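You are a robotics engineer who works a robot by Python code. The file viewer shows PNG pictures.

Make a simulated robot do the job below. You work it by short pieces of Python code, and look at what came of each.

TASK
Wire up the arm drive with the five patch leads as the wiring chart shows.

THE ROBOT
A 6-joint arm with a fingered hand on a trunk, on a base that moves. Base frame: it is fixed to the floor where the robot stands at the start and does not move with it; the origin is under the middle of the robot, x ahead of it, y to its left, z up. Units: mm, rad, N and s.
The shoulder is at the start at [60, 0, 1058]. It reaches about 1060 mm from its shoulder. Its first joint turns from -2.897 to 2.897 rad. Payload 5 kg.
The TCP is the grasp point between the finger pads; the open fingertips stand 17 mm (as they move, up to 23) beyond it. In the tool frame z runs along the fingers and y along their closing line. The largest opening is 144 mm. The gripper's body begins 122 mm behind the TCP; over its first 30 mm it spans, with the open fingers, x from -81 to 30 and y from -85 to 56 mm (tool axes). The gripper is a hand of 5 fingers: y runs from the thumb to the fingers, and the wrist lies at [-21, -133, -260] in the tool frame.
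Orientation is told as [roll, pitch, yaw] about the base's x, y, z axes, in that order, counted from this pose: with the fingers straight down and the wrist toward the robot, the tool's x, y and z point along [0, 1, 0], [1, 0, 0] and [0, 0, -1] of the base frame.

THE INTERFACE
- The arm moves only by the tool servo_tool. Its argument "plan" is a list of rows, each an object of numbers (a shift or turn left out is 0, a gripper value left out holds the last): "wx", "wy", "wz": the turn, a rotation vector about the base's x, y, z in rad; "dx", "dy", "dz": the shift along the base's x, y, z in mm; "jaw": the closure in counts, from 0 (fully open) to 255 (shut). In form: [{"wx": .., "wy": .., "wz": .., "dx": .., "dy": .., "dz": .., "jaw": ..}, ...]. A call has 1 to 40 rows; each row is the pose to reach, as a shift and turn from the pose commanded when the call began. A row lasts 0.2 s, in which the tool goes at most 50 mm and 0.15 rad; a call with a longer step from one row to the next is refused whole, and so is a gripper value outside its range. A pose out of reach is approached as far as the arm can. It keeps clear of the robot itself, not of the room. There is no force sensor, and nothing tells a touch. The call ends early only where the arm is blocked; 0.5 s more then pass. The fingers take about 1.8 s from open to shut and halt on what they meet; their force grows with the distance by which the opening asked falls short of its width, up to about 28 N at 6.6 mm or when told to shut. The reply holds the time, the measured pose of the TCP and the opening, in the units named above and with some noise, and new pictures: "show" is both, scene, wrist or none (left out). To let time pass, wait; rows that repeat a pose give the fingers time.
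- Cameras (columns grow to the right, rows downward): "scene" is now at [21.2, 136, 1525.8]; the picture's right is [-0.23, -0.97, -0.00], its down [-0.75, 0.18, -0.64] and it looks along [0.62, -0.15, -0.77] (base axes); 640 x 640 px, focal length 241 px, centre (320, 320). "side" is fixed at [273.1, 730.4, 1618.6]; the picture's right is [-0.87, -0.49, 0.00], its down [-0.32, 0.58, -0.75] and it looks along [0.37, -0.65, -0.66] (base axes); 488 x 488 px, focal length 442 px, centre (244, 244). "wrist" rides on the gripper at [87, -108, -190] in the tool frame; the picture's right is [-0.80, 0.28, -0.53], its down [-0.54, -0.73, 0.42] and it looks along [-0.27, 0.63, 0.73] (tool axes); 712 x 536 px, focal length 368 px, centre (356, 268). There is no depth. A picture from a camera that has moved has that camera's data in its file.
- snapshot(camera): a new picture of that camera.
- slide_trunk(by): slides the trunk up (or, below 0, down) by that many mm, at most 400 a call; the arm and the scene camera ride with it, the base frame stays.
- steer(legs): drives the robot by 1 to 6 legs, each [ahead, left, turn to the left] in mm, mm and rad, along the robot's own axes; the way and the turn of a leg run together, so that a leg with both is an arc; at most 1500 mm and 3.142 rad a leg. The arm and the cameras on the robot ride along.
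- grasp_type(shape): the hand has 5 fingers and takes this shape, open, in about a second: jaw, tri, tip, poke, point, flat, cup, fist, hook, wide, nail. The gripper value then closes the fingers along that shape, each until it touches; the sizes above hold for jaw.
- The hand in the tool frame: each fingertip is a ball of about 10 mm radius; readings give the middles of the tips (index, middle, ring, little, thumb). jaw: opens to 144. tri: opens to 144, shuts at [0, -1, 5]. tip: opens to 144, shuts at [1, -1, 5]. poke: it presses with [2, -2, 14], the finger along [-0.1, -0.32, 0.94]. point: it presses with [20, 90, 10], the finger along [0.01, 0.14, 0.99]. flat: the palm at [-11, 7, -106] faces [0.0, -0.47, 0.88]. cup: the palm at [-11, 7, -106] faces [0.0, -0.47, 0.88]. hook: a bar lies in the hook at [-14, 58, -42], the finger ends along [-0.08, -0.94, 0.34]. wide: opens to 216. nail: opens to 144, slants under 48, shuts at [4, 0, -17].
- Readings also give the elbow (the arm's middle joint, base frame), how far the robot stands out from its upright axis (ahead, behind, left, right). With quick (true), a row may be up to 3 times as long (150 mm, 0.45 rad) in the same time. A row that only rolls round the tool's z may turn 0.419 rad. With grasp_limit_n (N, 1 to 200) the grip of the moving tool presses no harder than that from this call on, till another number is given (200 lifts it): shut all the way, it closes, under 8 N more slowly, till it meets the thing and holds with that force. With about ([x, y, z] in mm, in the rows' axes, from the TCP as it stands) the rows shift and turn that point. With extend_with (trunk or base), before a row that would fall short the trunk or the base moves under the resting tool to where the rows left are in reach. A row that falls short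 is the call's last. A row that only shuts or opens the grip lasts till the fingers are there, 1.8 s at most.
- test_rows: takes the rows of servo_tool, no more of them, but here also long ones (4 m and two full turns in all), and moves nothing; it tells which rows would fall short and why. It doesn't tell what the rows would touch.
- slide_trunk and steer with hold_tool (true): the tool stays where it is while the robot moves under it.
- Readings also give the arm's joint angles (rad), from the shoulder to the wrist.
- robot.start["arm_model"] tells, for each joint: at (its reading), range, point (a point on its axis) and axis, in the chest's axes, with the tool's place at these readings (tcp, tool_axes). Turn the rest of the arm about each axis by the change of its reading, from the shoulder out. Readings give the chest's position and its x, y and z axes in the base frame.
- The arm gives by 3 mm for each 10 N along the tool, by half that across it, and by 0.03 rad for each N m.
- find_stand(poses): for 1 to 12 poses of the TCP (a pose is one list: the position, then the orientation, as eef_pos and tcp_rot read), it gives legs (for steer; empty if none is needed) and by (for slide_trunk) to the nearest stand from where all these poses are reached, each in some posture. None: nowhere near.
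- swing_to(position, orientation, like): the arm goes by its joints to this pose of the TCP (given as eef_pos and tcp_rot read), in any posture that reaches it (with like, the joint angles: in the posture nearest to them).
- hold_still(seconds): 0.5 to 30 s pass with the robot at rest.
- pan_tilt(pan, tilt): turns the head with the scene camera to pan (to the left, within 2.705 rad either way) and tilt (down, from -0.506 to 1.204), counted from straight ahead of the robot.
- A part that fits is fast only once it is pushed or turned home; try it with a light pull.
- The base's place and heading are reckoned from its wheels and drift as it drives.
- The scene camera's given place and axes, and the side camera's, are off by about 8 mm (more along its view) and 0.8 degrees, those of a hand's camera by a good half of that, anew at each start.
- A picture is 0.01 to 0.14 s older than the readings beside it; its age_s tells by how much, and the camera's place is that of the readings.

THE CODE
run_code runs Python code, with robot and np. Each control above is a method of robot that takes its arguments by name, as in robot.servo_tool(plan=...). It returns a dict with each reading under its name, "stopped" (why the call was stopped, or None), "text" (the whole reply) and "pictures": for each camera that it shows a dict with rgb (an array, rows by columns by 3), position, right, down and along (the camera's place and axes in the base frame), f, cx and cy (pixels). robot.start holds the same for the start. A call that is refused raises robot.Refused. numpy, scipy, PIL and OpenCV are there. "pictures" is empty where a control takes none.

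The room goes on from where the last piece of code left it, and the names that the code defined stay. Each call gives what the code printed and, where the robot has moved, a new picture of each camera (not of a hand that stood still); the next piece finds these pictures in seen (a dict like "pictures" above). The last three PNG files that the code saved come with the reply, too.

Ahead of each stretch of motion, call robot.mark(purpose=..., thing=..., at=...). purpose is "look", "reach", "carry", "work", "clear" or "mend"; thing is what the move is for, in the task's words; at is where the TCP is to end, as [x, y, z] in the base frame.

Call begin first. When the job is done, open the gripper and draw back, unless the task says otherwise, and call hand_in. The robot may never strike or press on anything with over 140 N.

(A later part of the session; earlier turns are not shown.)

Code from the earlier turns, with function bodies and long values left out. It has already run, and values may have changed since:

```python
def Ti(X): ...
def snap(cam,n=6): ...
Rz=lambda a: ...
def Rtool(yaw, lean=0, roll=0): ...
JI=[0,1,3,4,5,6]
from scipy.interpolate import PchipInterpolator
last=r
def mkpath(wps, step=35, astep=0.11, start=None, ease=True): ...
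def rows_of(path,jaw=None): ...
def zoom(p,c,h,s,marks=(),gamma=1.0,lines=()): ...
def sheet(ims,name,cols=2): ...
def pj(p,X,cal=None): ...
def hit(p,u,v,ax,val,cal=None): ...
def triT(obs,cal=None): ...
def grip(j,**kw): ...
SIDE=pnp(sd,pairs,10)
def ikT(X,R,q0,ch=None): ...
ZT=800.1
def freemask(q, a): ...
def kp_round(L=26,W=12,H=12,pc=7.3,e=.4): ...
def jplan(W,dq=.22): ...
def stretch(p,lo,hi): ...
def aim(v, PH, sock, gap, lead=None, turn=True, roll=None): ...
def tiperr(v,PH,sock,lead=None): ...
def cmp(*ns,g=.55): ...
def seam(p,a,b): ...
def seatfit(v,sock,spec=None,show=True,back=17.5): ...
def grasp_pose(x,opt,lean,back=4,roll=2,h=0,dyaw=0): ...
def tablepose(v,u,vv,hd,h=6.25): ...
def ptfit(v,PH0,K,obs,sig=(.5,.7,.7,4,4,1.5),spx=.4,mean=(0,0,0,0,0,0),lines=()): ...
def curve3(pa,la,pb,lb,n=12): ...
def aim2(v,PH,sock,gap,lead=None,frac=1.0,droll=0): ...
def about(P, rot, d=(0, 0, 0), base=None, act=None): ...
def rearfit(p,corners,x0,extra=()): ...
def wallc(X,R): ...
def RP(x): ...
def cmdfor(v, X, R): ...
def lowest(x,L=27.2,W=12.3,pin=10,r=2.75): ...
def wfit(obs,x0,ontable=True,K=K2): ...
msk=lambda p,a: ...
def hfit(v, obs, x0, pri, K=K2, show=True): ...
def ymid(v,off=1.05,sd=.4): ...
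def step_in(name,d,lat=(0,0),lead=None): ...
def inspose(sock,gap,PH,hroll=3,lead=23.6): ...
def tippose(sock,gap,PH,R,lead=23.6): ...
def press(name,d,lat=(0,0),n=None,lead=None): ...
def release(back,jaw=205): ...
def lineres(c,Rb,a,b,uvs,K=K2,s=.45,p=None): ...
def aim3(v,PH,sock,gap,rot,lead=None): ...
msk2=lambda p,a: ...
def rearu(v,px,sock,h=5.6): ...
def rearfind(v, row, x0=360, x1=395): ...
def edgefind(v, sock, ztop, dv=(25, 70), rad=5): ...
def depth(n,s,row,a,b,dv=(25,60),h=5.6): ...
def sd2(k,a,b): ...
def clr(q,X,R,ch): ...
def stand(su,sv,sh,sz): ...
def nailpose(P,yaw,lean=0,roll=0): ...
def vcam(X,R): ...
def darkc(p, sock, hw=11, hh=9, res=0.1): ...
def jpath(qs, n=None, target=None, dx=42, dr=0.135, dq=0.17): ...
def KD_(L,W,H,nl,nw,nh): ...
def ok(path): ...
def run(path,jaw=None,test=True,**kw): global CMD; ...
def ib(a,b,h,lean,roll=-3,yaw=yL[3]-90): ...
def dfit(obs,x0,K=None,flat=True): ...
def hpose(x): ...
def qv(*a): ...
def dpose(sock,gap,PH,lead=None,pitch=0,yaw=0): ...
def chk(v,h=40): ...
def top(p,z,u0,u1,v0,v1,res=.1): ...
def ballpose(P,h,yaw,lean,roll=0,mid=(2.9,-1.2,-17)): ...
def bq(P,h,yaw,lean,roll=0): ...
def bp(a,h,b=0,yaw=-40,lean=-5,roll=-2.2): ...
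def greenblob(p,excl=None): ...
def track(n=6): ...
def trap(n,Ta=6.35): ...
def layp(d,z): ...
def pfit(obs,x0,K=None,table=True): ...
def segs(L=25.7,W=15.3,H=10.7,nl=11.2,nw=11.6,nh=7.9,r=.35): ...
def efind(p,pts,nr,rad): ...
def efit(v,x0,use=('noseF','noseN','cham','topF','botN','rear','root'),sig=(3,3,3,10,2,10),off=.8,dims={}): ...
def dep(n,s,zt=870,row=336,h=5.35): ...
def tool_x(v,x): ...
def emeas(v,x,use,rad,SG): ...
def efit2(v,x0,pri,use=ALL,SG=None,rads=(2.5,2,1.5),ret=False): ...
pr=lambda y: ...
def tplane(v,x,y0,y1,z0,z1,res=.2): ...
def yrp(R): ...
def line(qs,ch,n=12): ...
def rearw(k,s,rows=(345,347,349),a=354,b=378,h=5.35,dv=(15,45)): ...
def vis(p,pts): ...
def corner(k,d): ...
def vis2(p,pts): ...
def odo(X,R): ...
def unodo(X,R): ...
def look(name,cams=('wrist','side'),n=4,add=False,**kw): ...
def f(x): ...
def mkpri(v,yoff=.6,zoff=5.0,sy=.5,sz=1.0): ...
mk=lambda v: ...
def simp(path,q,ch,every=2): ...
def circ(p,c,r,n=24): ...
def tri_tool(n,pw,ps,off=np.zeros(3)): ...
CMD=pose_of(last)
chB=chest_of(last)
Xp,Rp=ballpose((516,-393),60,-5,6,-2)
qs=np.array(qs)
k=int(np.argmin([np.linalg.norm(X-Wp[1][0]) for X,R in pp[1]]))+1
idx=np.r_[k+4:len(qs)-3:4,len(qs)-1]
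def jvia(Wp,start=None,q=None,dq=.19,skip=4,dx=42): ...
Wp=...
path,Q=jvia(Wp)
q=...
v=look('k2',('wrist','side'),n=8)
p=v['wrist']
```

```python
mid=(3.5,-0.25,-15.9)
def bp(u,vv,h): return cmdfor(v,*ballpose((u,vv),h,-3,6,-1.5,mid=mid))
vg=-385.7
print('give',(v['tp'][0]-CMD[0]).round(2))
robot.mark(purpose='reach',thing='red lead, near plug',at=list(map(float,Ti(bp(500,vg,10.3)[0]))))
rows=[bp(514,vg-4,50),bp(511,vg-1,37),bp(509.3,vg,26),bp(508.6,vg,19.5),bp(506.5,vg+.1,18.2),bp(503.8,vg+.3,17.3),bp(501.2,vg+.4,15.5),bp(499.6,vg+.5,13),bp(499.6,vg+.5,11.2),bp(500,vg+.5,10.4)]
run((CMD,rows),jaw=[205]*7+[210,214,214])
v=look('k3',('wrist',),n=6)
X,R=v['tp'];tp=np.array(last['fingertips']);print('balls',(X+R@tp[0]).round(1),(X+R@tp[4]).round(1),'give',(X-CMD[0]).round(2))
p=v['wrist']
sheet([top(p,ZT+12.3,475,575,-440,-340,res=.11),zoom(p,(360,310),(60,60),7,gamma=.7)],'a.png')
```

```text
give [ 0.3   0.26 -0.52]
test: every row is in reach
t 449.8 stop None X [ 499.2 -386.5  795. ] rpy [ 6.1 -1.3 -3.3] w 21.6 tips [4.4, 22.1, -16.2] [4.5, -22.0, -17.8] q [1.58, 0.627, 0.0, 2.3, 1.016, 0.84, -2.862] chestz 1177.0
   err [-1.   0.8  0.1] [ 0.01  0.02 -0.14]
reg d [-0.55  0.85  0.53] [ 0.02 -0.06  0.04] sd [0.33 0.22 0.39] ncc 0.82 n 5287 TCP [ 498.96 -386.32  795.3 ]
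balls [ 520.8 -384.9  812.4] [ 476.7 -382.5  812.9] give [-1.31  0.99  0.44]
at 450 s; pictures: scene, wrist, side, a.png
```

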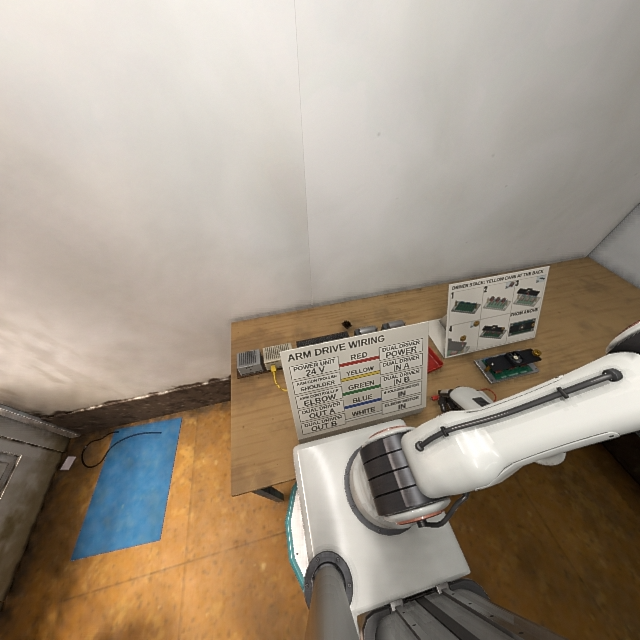

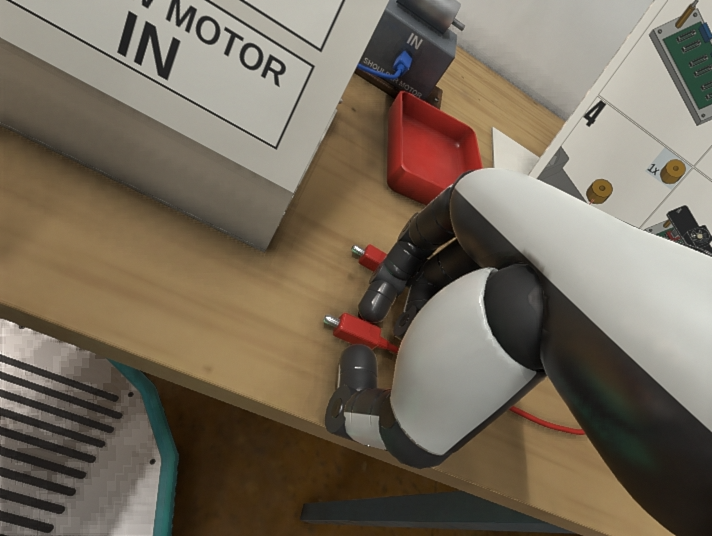

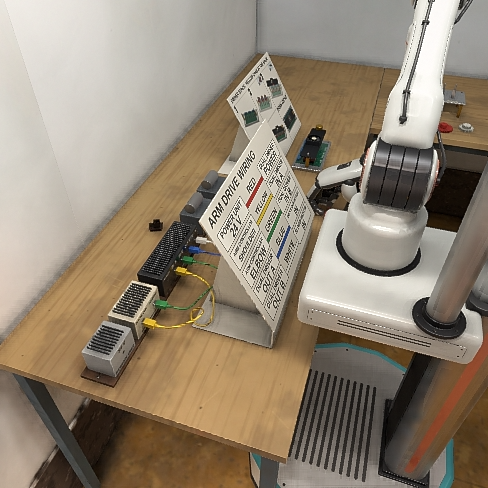

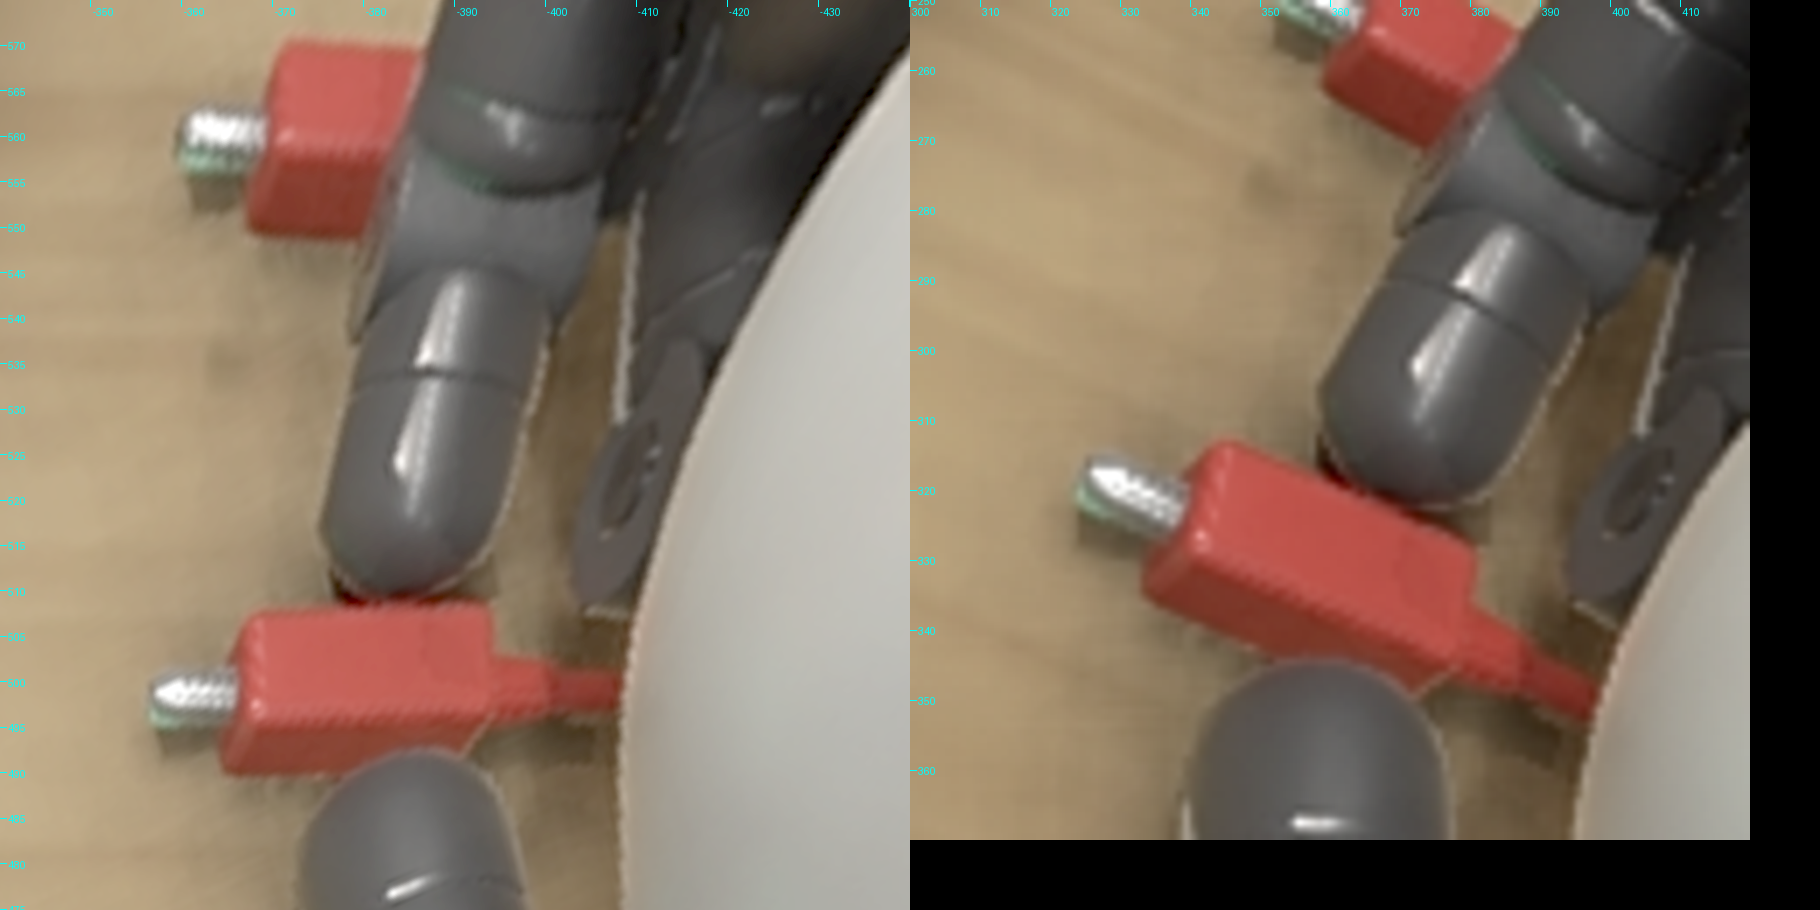

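```python
run((CMD,[(CMD[0]+[1.0,-1.5,-2.1],CMD[1])]),jaw=219,grasp_limit_n=5)
grip(255,grasp_limit_n=5)
print(last['fingertips'][0],last['fingertips'][4],last['width'])
grip(255,grasp_limit_n=18)
print(last['fingertips'][0],last['fingertips'][4],last['width'])
v=look('k4',('wrist',),n=5)
X,R=v['tp'];tp=np.array(last['fingertips']);print('balls',(X+R@tp[0]).round(1),(X+R@tp[4]).round(1),'give',(X-CMD[0]).round(2))
zoom(v['wrist'],(358,330),42,10,gamma=.7).save('a.png')
```

```text
t 450.5 stop None X [ 500.4 -388.7  794.1] rpy [ 6.1 -1.3 -3.3] w 21.7 tips [4.1, 21.7, -16.1] [4.7, -20.7, -17.8] q [1.578, 0.634, 0.0, 2.293, 1.018, 0.84, -2.861] chestz 1177.0
   err [-0.8  0.1  1.3] [ 0.01  0.02 -0.14]
t 451.2 stop None X [ 500.7 -388.6  794.3] rpy [ 6.1 -1.4 -3.3] w 10.2 tips [4.6, 13.0, -14.9] [3.8, -16.5, -18.1] q [1.578, 0.632, 0.0, 2.293, 1.018, 0.84, -2.862] chestz 1177.0
   err [-0.6  0.2  1.5] [ 0.01 -0.09 -0.14]
[4.6, 13.0, -14.9] [3.8, -16.5, -18.1] 10.2
t 451.9 stop None X [ 500.4 -388.6  793.8] rpy [ 6.1 -1.4 -3.3] w 7.9 tips [5.1, 12.8, -16.4] [2.5, -15.8, -18.9] q [1.578, 0.634, 0.0, 2.293, 1.018, 0.84, -2.864] chestz 1177.0
   err [-0.8  0.2  1. ] [ 0.01 -0.09 -0.14]
[5.1, 12.8, -16.4] [2.5, -15.8, -18.9] 7.9
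reg d [-0.79  0.74 -0.4 ] [ 0.01 -0.03  0.05] sd [0.34 0.22 0.39] ncc 0.8 n 5359 TCP [ 499.77 -388.    793.22]
balls [ 512.3 -385.4  810.4] [ 483.6 -386.6  811.9] give [-1.49  0.81  0.47]
at 452 s; pictures: scene, wrist, side, a.png
```

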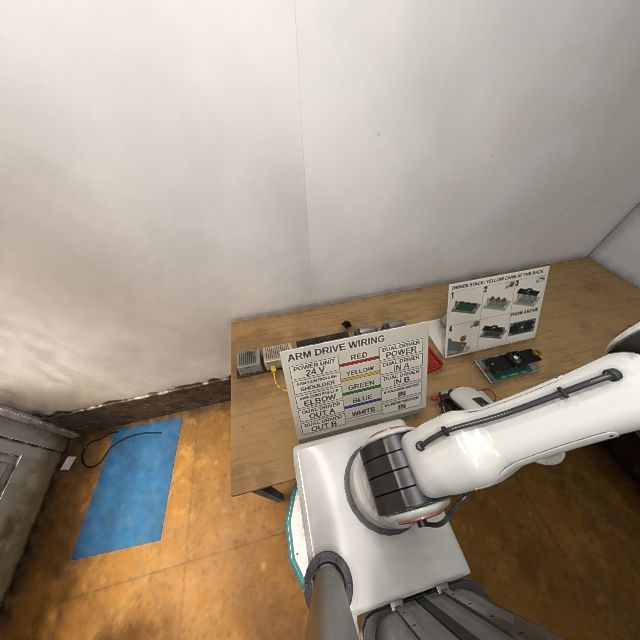

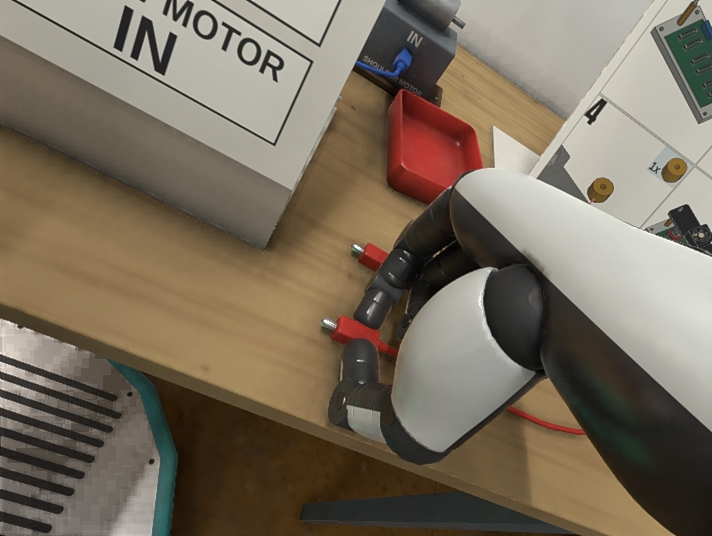

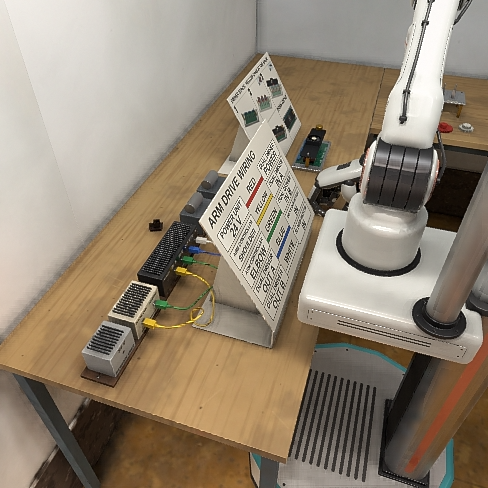

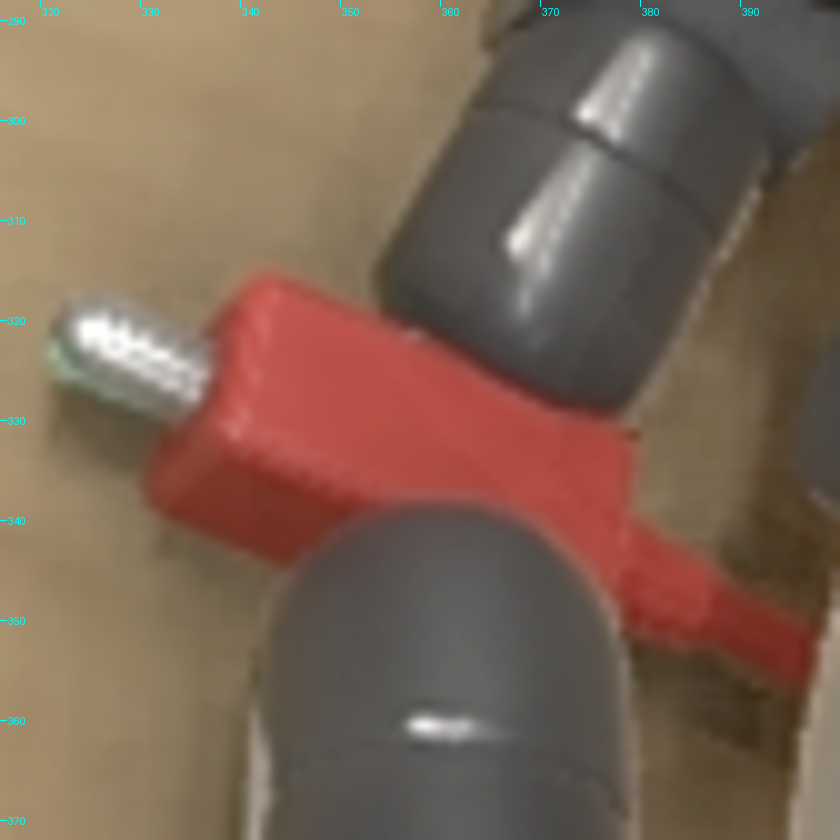

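```python
robot.mark(purpose='carry',thing='red lead to POWER UNIT 24 V, second plug to a rest behind the controller',at=list(map(float,Ti([775,246,829]))))
X0,Rc0=CMD
Wl=[(X0+[0,0,28],Rc0),(np.array([520,-405,900.]),Rtool(-6,6,-1.5)),(np.array([575,-430,1030.]),Rtool(-11,6,-1.5)),(np.array([614,-428,1165.]),Rtool(-15,6,-1.5))]
pa=mkpath(Wl,step=30,astep=.1,start=CMD)
Rl=Wl[-1][1];first=[(X0+[0,0,dz],Rc0) for dz in (4,)]
rows=first+pa[1][:-1]+[(np.array([614,-428,z]),Rl) for z in (1160,1170,1178,1185,1192,1199,1206,1213,1221,1231,1245,1265,1290,1315,1335,1347,1350.)]
pl=(CMD,rows);print(len(rows),[round(r[0][2]) for r in rows])
q=simp(pl,np.array(last['joint angles']),chB,4);print(ok(pl))
```

```text
33 [797, 810, 827, 847, 869, 894, 921, 949, 978, 1008, 1037, 1064, 1089, 1111, 1131, 1149, 1160, 1170, 1178, 1185, 1192, 1199, 1206, 1213, 1221, 1231, 1245, 1265, 1290, 1315, 1335, 1347, 1350]
0 [ 501. -389.  797.] [ 6. -1. -3.] [ 1.58  0.63  2.29  1.    0.84 -2.85] 0 (308, 274, 142, 188) (628, 433, 282, 412)
4 [ 510. -397.  869.] [ 6. -1. -5.] [ 1.56  0.41  2.33  0.86  0.91 -2.63] 0 (308, 302, 167, 215) (648, 458, 306, 431)
8 [ 553. -424.  978.] [ 6. -1. -9.] [ 1.46  0.17  2.28  0.7   1.   -2.24] 0 (308, 327, 198, 229) (649, 470, 315, 430)
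12 [ 594. -430. 1089.] [  6.  -1. -13.] [ 1.36 -0.03  2.17  0.53  1.11 -1.88] 0 (308, 352, 216, 249) (649, 489, 330, 440)
16 [ 614 -428 1160] [  6.  -1. -15.] [ 1.3  -0.12  2.08  0.42  1.2  -1.68] 0 (308, 387, 243, 286) (649, 518, 351, 463)
20 [ 614 -428 1192] [  6.  -1. -15.] [ 1.3  -0.14  2.02  0.36  1.27 -1.64] 0 (308, 412, 265, 313) (649, 539, 371, 483)
24 [ 614 -428 1221] [  6.  -1. -15.] [ 1.3  -0.15  1.96  0.32  1.34 -1.61] 0 (308, 435, 287, 338) (649, 560, 390, 502)
28 [ 614 -428 1290] [  6.  -1. -15.] [ 1.3  -0.17  1.81  0.21  1.5  -1.56] 0 (308, 491, 343, 400) (649, 611, 441, 552)
32 [ 614. -428. 1350.] [  6.  -1. -15.] [ 1.3  -0.15  1.64  0.13  1.66 -1.53] 0 (308, 535, 395, 455) (649, 659, 489, 598)
max dq [0.03 0.07 0.   0.06 0.04 0.06 0.11]
test: every row is in reach
True
at 452 s; pictures: scene, wrist, side
```

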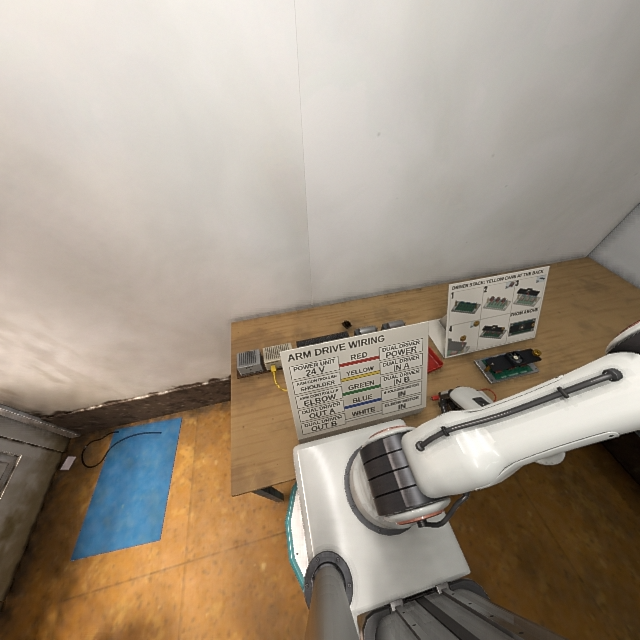

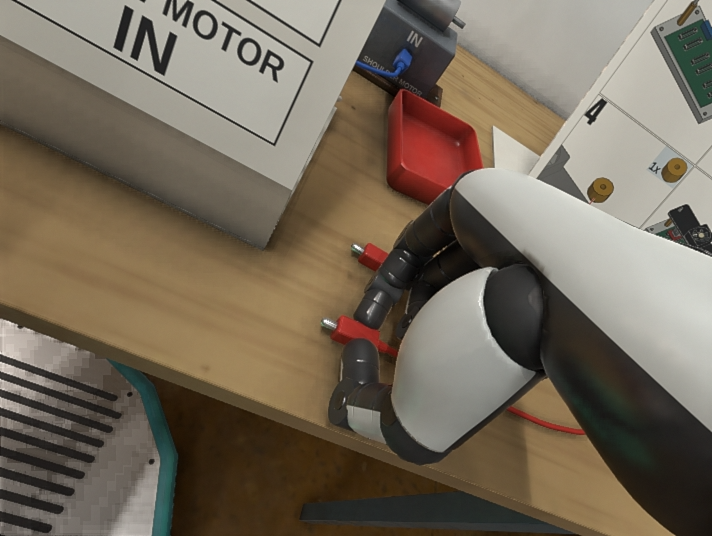

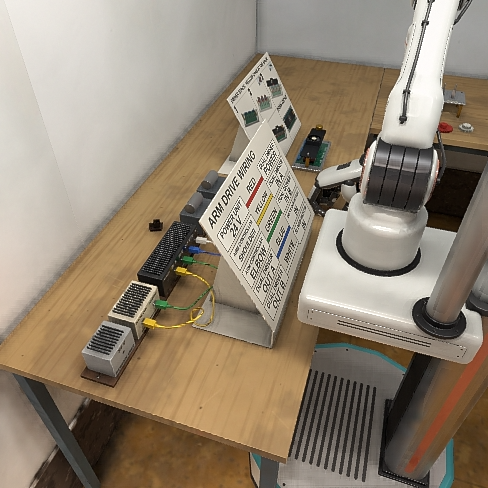

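```python
def liftrows(T,yw):
    Rl=Rtool(yw,6,-1.5);T=np.array(T,float)
    Wl=[(X0+[0,0,28],Rc0),(np.array([X0[0]+.2*(T[0]-X0[0]),X0[1]-4,900.]),Rtool(-3+.2*(yw+3),6,-1.5)),(np.array([X0[0]+.7*(T[0]-X0[0]),X0[1]+.5*(T[1]-X0[1]),1030.]),Rtool(-3+.7*(yw+3),6,-1.5)),(np.r_[T,1175.],Rl)]
    pa=mkpath(Wl,step=30,astep=.1,start=CMD)
    return [(X0+[0,0,4],Rc0)]+pa[1][:-1]+[(np.r_[T,z],Rl) for z in (1172,1184,1194,1202,1209,1216,1223,1231,1242,1258)]
for T,yw in [((585,-330),-5),((590,-350),-5),((600,-365),-5),((590,-380),-5),((600,-380),0),((610,-395),-5)]:
    rows=liftrows(T,yw);q,e=ikT(*rows[-4],qv(1.3,-.2,2,.3,1.3,-1.6));hd=Rz(yw+90)[:2,0];print(T,yw,'H',(np.array(T)-56*hd).round(),q[JI].round(2),end=' ');t=robot.test_rows(plan=rows_of((CMD,rows)))['text'].split('\n')[0];print(t[:110])
```

```text
(585, -330) -5 H [ 580. -386.] [ 1.31 -0.38  2.16  0.25  1.51 -1.8 ] every row is in reach
(590, -350) -5 H [ 585. -406.] [ 1.31 -0.32  2.11  0.26  1.5  -1.81] every row is in reach
(600, -365) -5 H [ 595. -421.] [ 1.3  -0.27  2.07  0.27  1.48 -1.79] every row is in reach
(590, -380) -5 H [ 585. -436.] [ 1.33 -0.24  2.04  0.26  1.51 -1.83] every row is in reach
(600, -380) 0 H [ 600. -436.] [ 1.31 -0.19  2.    0.24  1.55 -1.9 ] every row is in reach
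(610, -395) -5 H [ 605. -451.] [ 1.29 -0.18  1.98  0.28  1.47 -1.79] every row is in reach
at 452 s; pictures: scene, wrist, side
```

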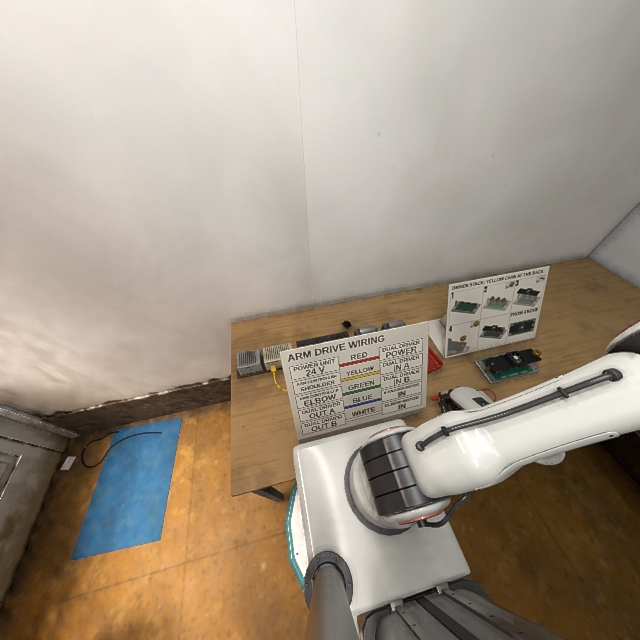

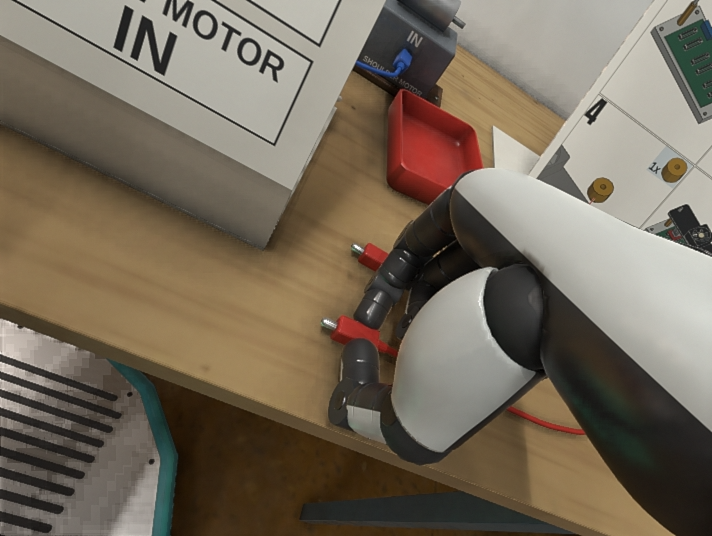

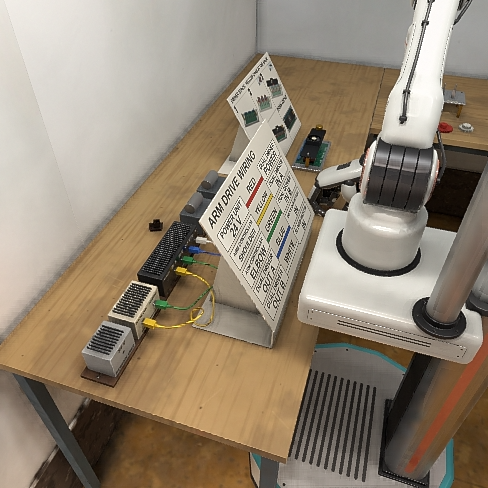

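```python
rows=liftrows((577,-328),-5)[:-7]+[(np.array([577,-328,1199.]),Rtool(-5,6,-1.5))]
print([round(r[0][2]) for r in rows])
run((CMD,rows))
v=look('k5',('wrist','side'),n=2)
sc=snap('scene',2)
print(last['fingertips'][0],last['fingertips'][4])
sheet([zoom(v['side'],(320,150),(50,90),5,gamma=.8),zoom(sc,(440,330),(50,90),5,gamma=.8),zoom(v['wrist'],(358,330),42,10,gamma=.7)],'a.png',3)
```

```text
[797, 810, 828, 848, 871, 897, 924, 954, 984, 1015, 1045, 1073, 1098, 1121, 1141, 1158, 1172, 1184, 1194, 1199]
test: every row is in reach
t 456.7 stop None X [ 577.9 -326.5 1200.5] rpy [ 6.2 -1.4 -5. ] w 7.0 tips [5.1, 12.8, -16.4] [3.2, -16.1, -18.6] q [1.335, -0.384, 0.0, 2.213, 0.276, 1.484, -1.847] chestz 1177.9
   err [0.9 1.5 1.5] [0.19 0.04 0.18]
reg d [-0.68  0.44 -0.25] [0.02 0.02 0.02] sd [0.42 0.44 0.51] ncc 0.92 n 7655 TCP [ 576.25 -326.27 1200.21]
[5.1, 12.8, -16.4] [3.2, -16.1, -18.6]
at 458 s; pictures: scene, wrist, side
```

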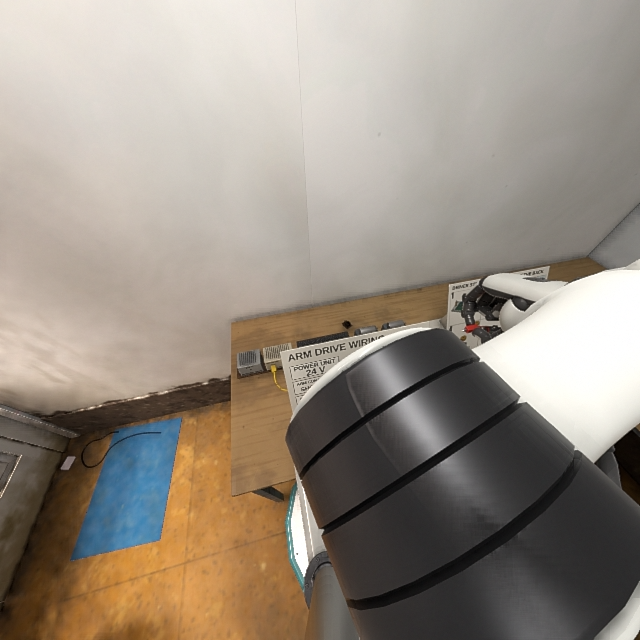

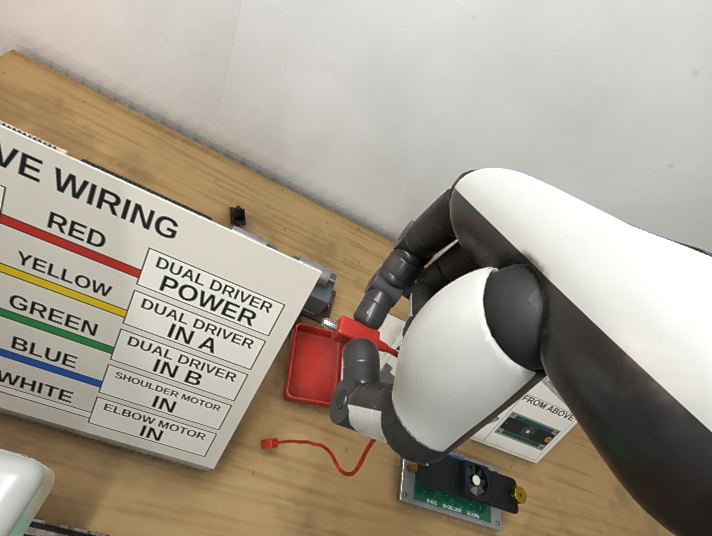

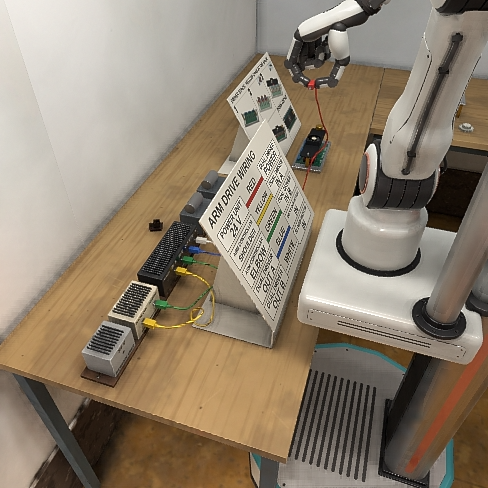

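```python
p=v['wrist'];print(hit(p,268,443,2,822).round(),hit(p,262,444,2,802).round())
zoom(p,(320,450),(70,40),10,gamma=.8).save('a.png')
def shaped(Wh,n,T=6.35,yaw=(-5,-32),back=56):
    # Wh: way of the hang point (u,v) and the TCP height; box-filtered over one swing period
    Wh=np.array(Wh,float);s=np.r_[0,np.cumsum(np.linalg.norm(np.diff(Wh,axis=0),axis=1))];f=PchipInterpolator(s,Wh)
    t=np.arange(-20,n+20,.05);a=np.clip((t-0)/(n-T),0,1);a=a-.35*np.sin(2*np.pi*a)/(2*np.pi)
    P=f(a*s[-1]);yw=yaw[0]+(yaw[1]-yaw[0])*a;m=int(round(T/.05));ker=np.ones(m)/m
    g=lambda x:np.interp(np.arange(1,n+1),t,np.convolve(np.r_[np.full(m-1,x[0]),x],ker,'valid'))
    Pu,Pv,Pz,Y=g(P[:,0]),g(P[:,1]),g(P[:,2]),g(yw)
    return [(np.array([Pu[i],Pv[i],Pz[i]])+back*Rz(Y[i]+90)[:,0],Rtool(Y[i],6,-1.5)) for i in range(n)]
H0=CMD[0]-56*Rz(85)[:,0];print(H0)
rows=shaped([H0,H0+[0,0,45],[610,-395,1320],[740,-400,1360],[860,-300,1365],[935,-50,1355],[953,150,1290],[953,202,1245]],40)
pl=(CMD,rows);q=simp(pl,np.array(last['joint angles']),chB,3);print(np.linalg.norm(np.diff([r[0] for r in rows],axis=0),axis=1).round());print(ok(pl))
```

```text
[ 583. -371.  822.] [ 583. -367.  802.]
[ 572.12 -383.79 1199.  ]
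0 [ 577. -328. 1201.] [ 6. -1. -5.] [ 1.34 -0.38  2.21  0.28  1.49 -1.85] 0 (308, 420, 252, 348) (649, 581, 421, 556)
3 [ 578. -328. 1223.] [ 6. -1. -6.] [ 1.34 -0.39  2.16  0.25  1.53 -1.81] 0 (308, 438, 270, 366) (649, 596, 434, 568)
6 [ 593. -333. 1274.] [ 6. -1. -7.] [ 1.3  -0.39  2.04  0.2   1.6  -1.71] 0 (308, 473, 308, 399) (649, 622, 457, 589)
9 [ 638. -339. 1322.] [ 6. -1. -9.] [ 1.17 -0.33  1.87  0.16  1.58 -1.51] 0 (308, 497, 339, 424) (649, 632, 466, 595)
12 [ 716. -341. 1351.] [  6.  -1. -12.] [ 0.97 -0.22  1.71  0.12  1.47 -1.22] 0 (308, 499, 357, 431) (649, 617, 454, 580)
15 [ 808. -306. 1362.] [  6.  -1. -15.] [ 0.72 -0.13  1.6   0.03  1.32 -0.87] 0 (308, 494, 374, 439) (649, 602, 450, 576)
18 [ 880. -226. 1364.] [  6.  -1. -18.] [ 0.43 -0.1   1.56 -0.14  1.21 -0.46] 0 (308, 487, 397, 453) (649, 616, 480, 611)
21 [ 926. -122. 1361.] [  6.  -1. -21.] [ 0.14 -0.06  1.53 -0.39  1.17 -0.04] 0 (308, 482, 414, 465) (649, 663, 540, 677)
24 [ 953.  -17. 1354.] [  6.  -1. -24.] [-0.12  0.01  1.46 -0.63  1.23  0.3 ] 0 (308, 474, 421, 471) (649, 723, 613, 753)
27 [ 969.   76. 1338.] [  6.  -1. -27.] [-0.32  0.12  1.38 -0.81  1.31  0.55] 0 (308, 459, 416, 471) (649, 760, 679, 822)
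30 [ 977.  152. 1312.] [  6.  -1. -29.] [-0.46  0.23  1.31 -0.92  1.37  0.72] 0 (308, 439, 401, 474) (649, 776, 730, 874)
33 [ 981.  208. 1280.] [  6.  -1. -31.] [-0.55  0.33  1.26 -0.99  1.41  0.84] 0 (308, 416, 387, 476) (649, 786, 767, 912)
36 [ 982.  240. 1254.] [  6.  -1. -32.] [-0.6   0.39  1.23 -1.02  1.42  0.93] 0 (308, 400, 379, 476) (649, 792, 787, 931)
39 [ 983.  249. 1245.] [  6.  -1. -32.] [-0.62  0.41  1.22 -1.03  1.42  0.95] 0 (308, 395, 376, 475) (649, 794, 792, 937)
max dq [0.1  0.04 0.   0.06 0.09 0.05 0.14]
[ 5.  8. 11. 14. 18. 20. 21. 22. 24. 26. 28. 30. 32. 33. 34. 34. 36. 38.
 38. 38. 38. 37. 37. 35. 34. 32. 30. 28. 27. 25. 23. 22. 20. 17. 14. 10.
  7.  4.  1.]
test: every row is in reach
True
at 458 s; pictures: scene, wrist, side, a.png
```

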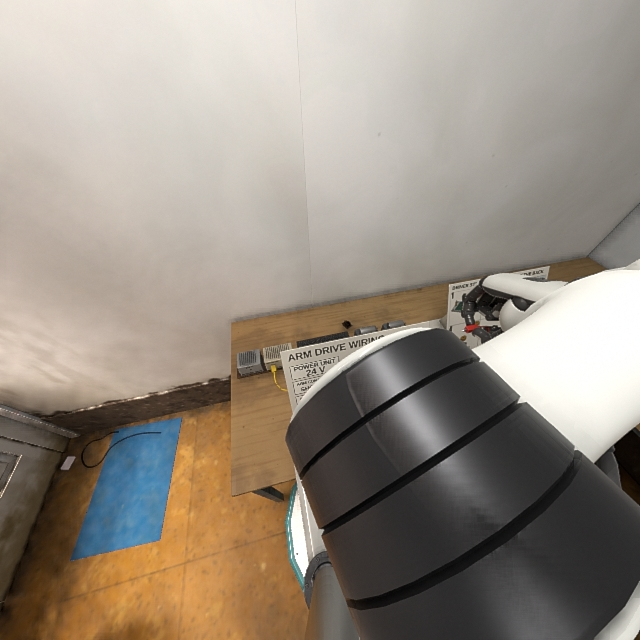

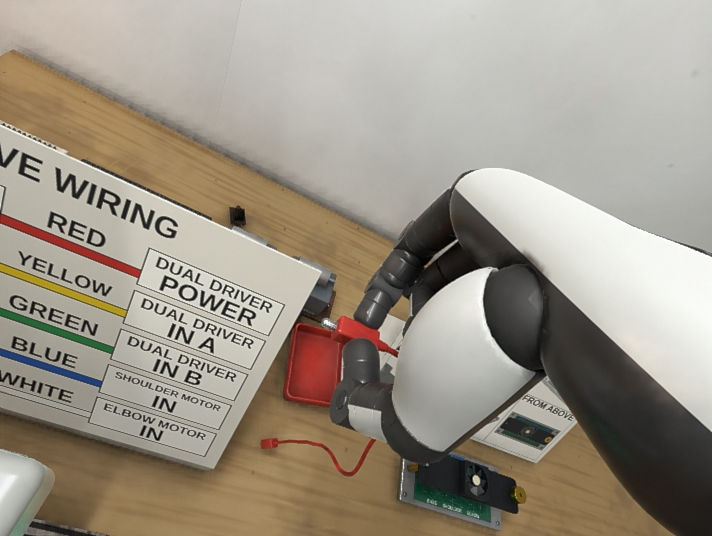

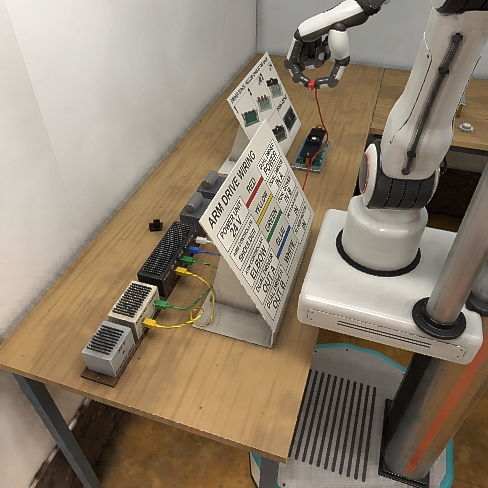

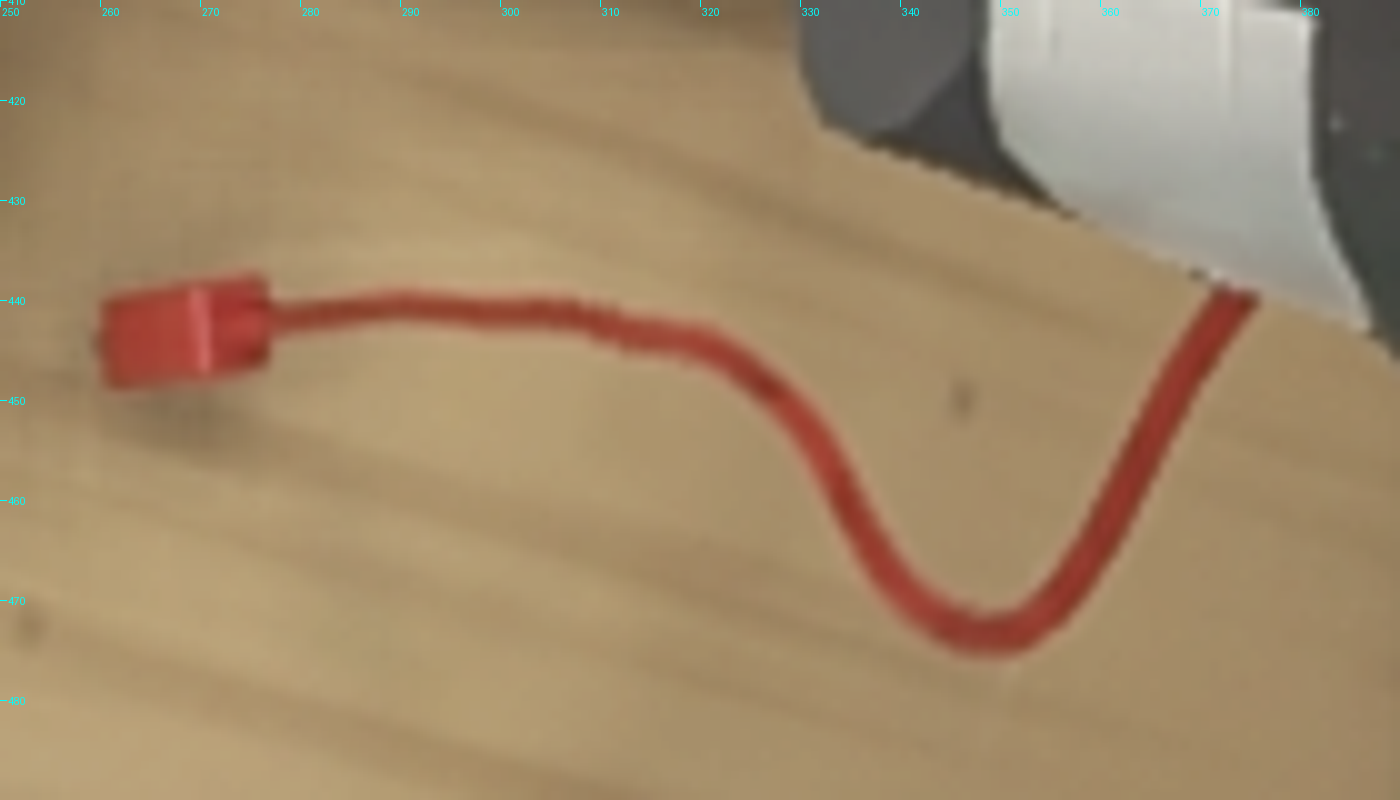

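```python
run(pl)
ps=[]
for i in range(4):
    s_=robot.snapshot(camera='side')['pictures']['side'];s_['CM']=SIDE;ps.append(s_)
v=look('k6',('wrist',),n=1)
print(last['fingertips'][0],last['fingertips'][4])
c=pj(ps[0],[953,202,850])
sheet([zoom(p,c,(45,70),4.5,gamma=.8,marks=[pj(p,[953,202,800]),pj(p,[953,202,850])]) for p in ps],'a.png',4)
```

```text
test: every row is in reach
t 467.0 stop None X [ 982.   248.6 1246.2] rpy [  6.   -1.4 -32.3] w 7.1 tips [5.1, 12.8, -16.4] [3.1, -15.8, -18.1] q [-0.616, 0.407, 0.0, 1.227, -1.03, 1.424, 0.951] chestz 1178.6
   err [-0.7 -0.9  1.2] [ 0.03  0.12 -0.1 ]
reg d [ 0.28  0.74 -1.2 ] [ 0.05 -0.   -0.06] sd [0.45 0.44 0.39] ncc 0.9 n 18783 TCP [ 982.49  249.26 1245.3 ]
[5.1, 12.8, -16.4] [3.1, -15.8, -18.1]
at 467 s; pictures: scene, wrist, side, a.png
```

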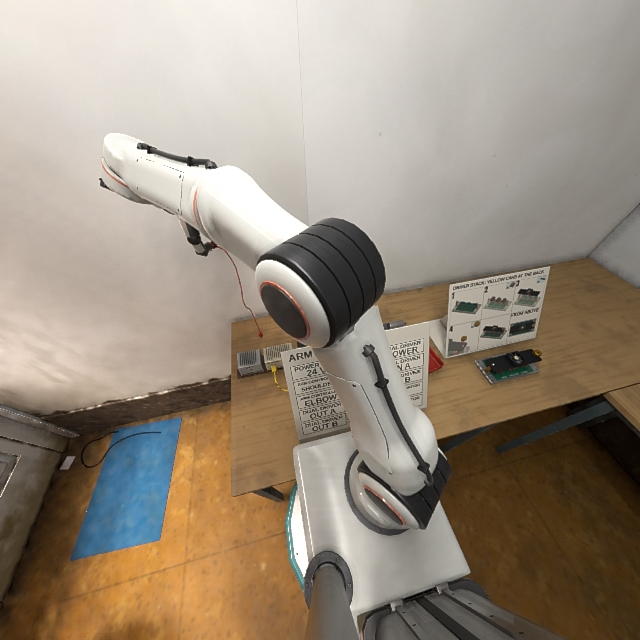

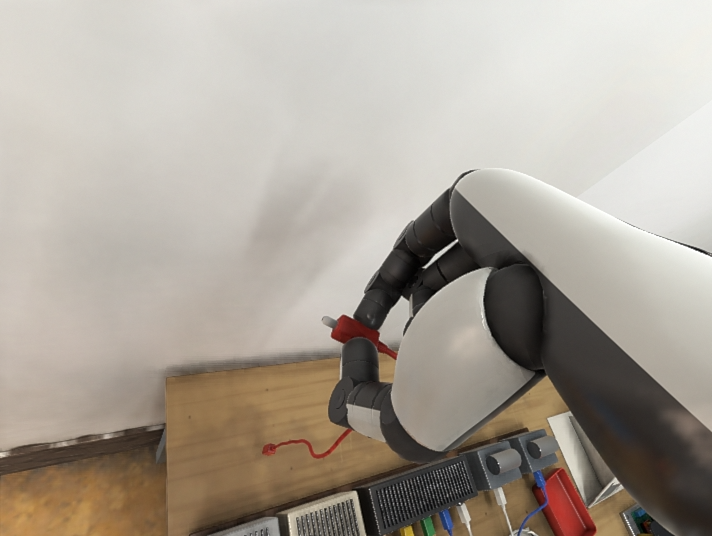

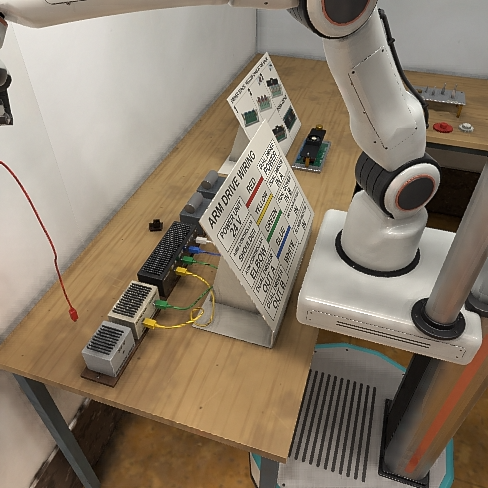

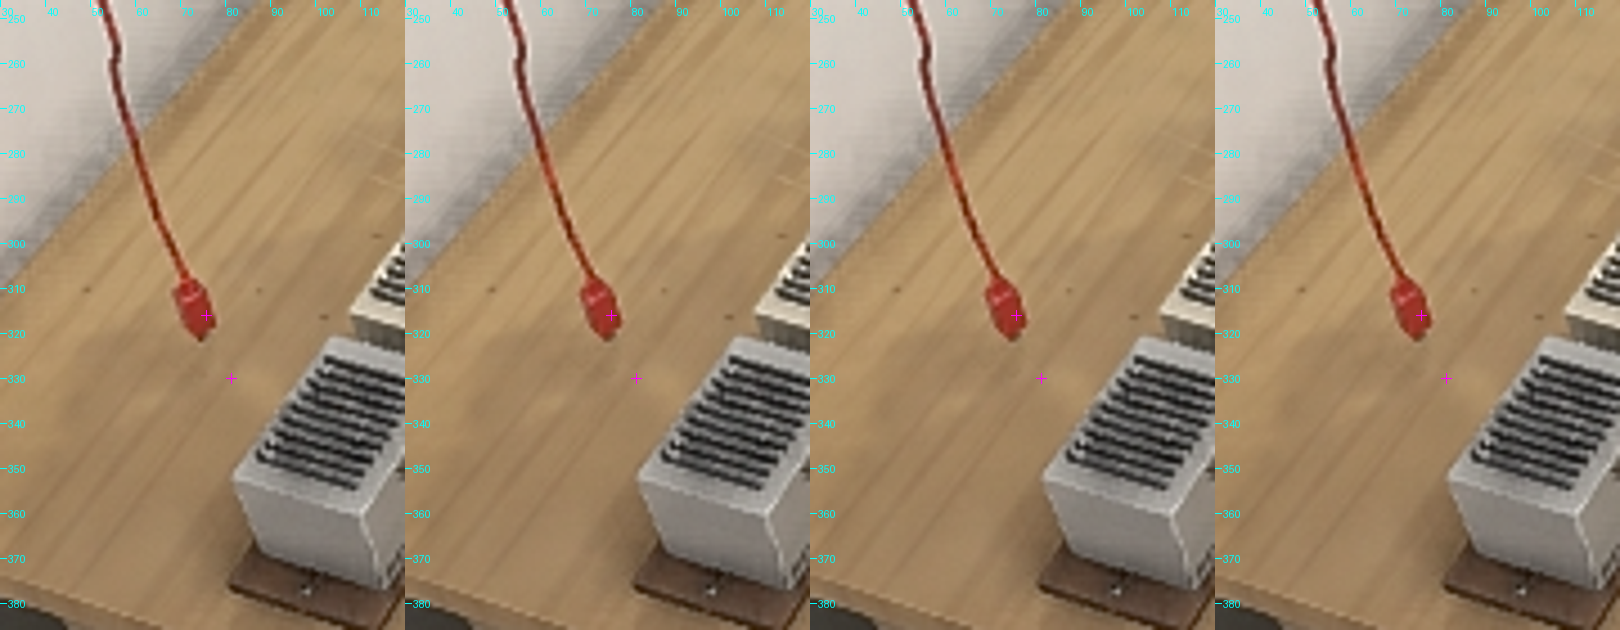

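```python
v=look('k6',('wrist','side'),n=6);p=v['wrist'];sd=v['side']
zoom(p,(305,445),(50,25),14,gamma=.8).save('a.png')
print(triT([(p,269,450),(sd,73,314.5)]).round(1))
C=curve3(sd,[(71.5,308),(66,297),(61,283),(57,268),(55,259),(55.5,255),(52,240),(44,220),(34,200),(22,180),(10,168),(2,162)],p,[(275,447),(283,443),(293,441),(303,442),(309,447),(313,455),(320,457),(328,453),(337,443),(350,431)],n=10);print(C.round())
```

```text
reg d [ 0.32  0.79 -1.18] [ 0.04  0.   -0.07] sd [0.45 0.44 0.36] ncc 0.91 n 18756 TCP [ 982.52  249.31 1245.32]
[958.6 202.1 854.3]
[[ 960.  198.  872.    1.]
 [ 958.  202.  930.    0.]
 [ 952.  204.  985.    0.]
 [ 932.  212. 1048.    0.]
 [ 933.  206. 1087.    0.]
 [ 942.  200. 1119.    2.]
 [ 937.  216. 1162.   15.]
 [ 932.  231. 1202.   24.]
 [ 928.  247. 1237.   30.]
 [ 926.  263. 1268.   29.]]
at 467 s; pictures: a.png
```

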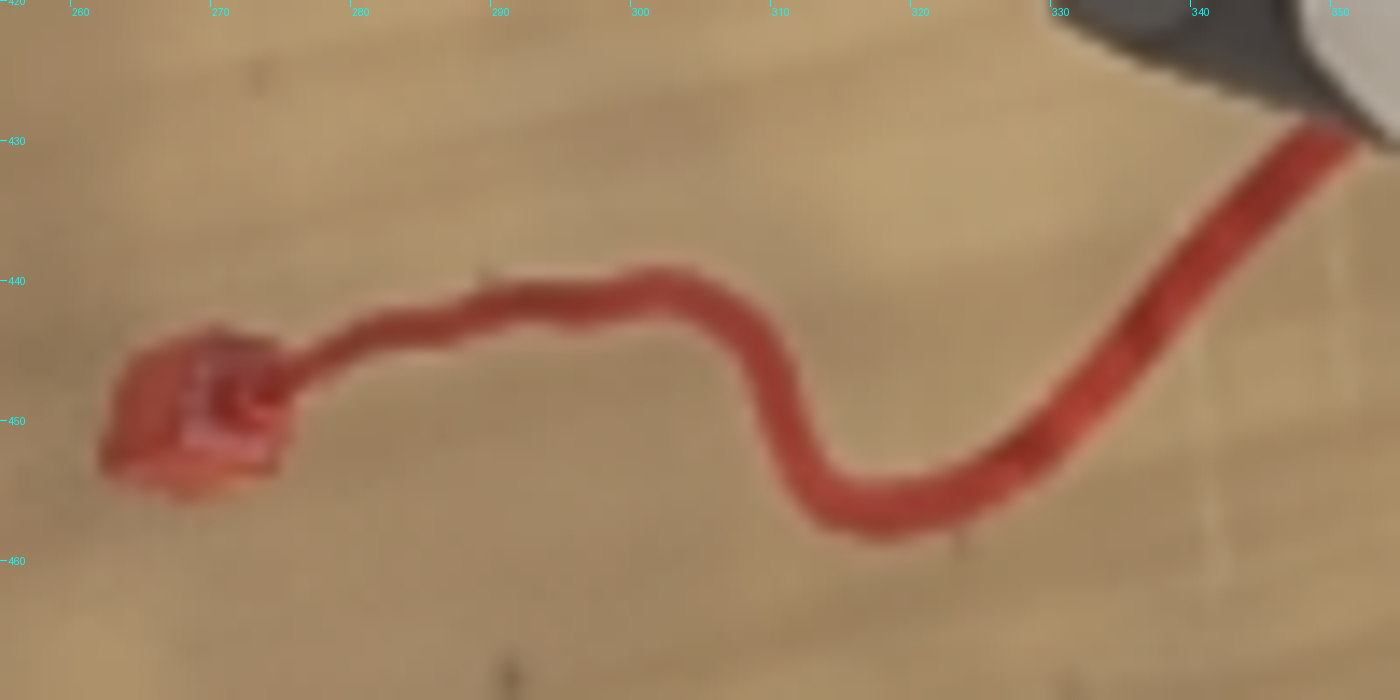

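```python
X0,Rc0=CMD
r1=[(X0+[-.5*k,0,-dz],Rc0) for k,dz in enumerate((6,15,23,29,33))]
p2=mkpath([(np.array([950,222,1197.]),Rtool(-38,6,-1.5)),(np.array([900,168,1163.]),Rtool(-49,6,-1.5)),(np.array([852,118,1112.]),Rtool(-60,6,-1.5))],step=20,astep=.06,start=r1[-1])
pl=(CMD,r1+p2[1]);print(len(pl[1]))
run(pl)
v=look('k7',('wrist','side'),n=4);p=v['wrist'];sd=v['side']
sheet([zoom(sd,(110,270),(75,90),5,gamma=.8)],'a.png',1)
```

```text
18
test: every row is in reach
t 471.4 stop None X [ 850.9  117.5 1114.3] rpy [  6.   -1.5 -60. ] w 7.1 tips [5.1, 12.8, -16.4] [2.8, -16.4, -18.2] q [-0.621, 0.136, 0.0, 1.915, -1.143, 1.405, 1.632] chestz 1178.6
   err [-1.1 -0.5  2.3] [-0.07  0.01  0.11]
reg d [ 0.73  0.73 -0.68] [-0.01 -0.04 -0.05] sd [0.25 0.26 0.2 ] ncc 0.91 n 37208 TCP [ 851.08  117.89 1113.94]
at 471 s; pictures: scene, wrist, side, a.png
```

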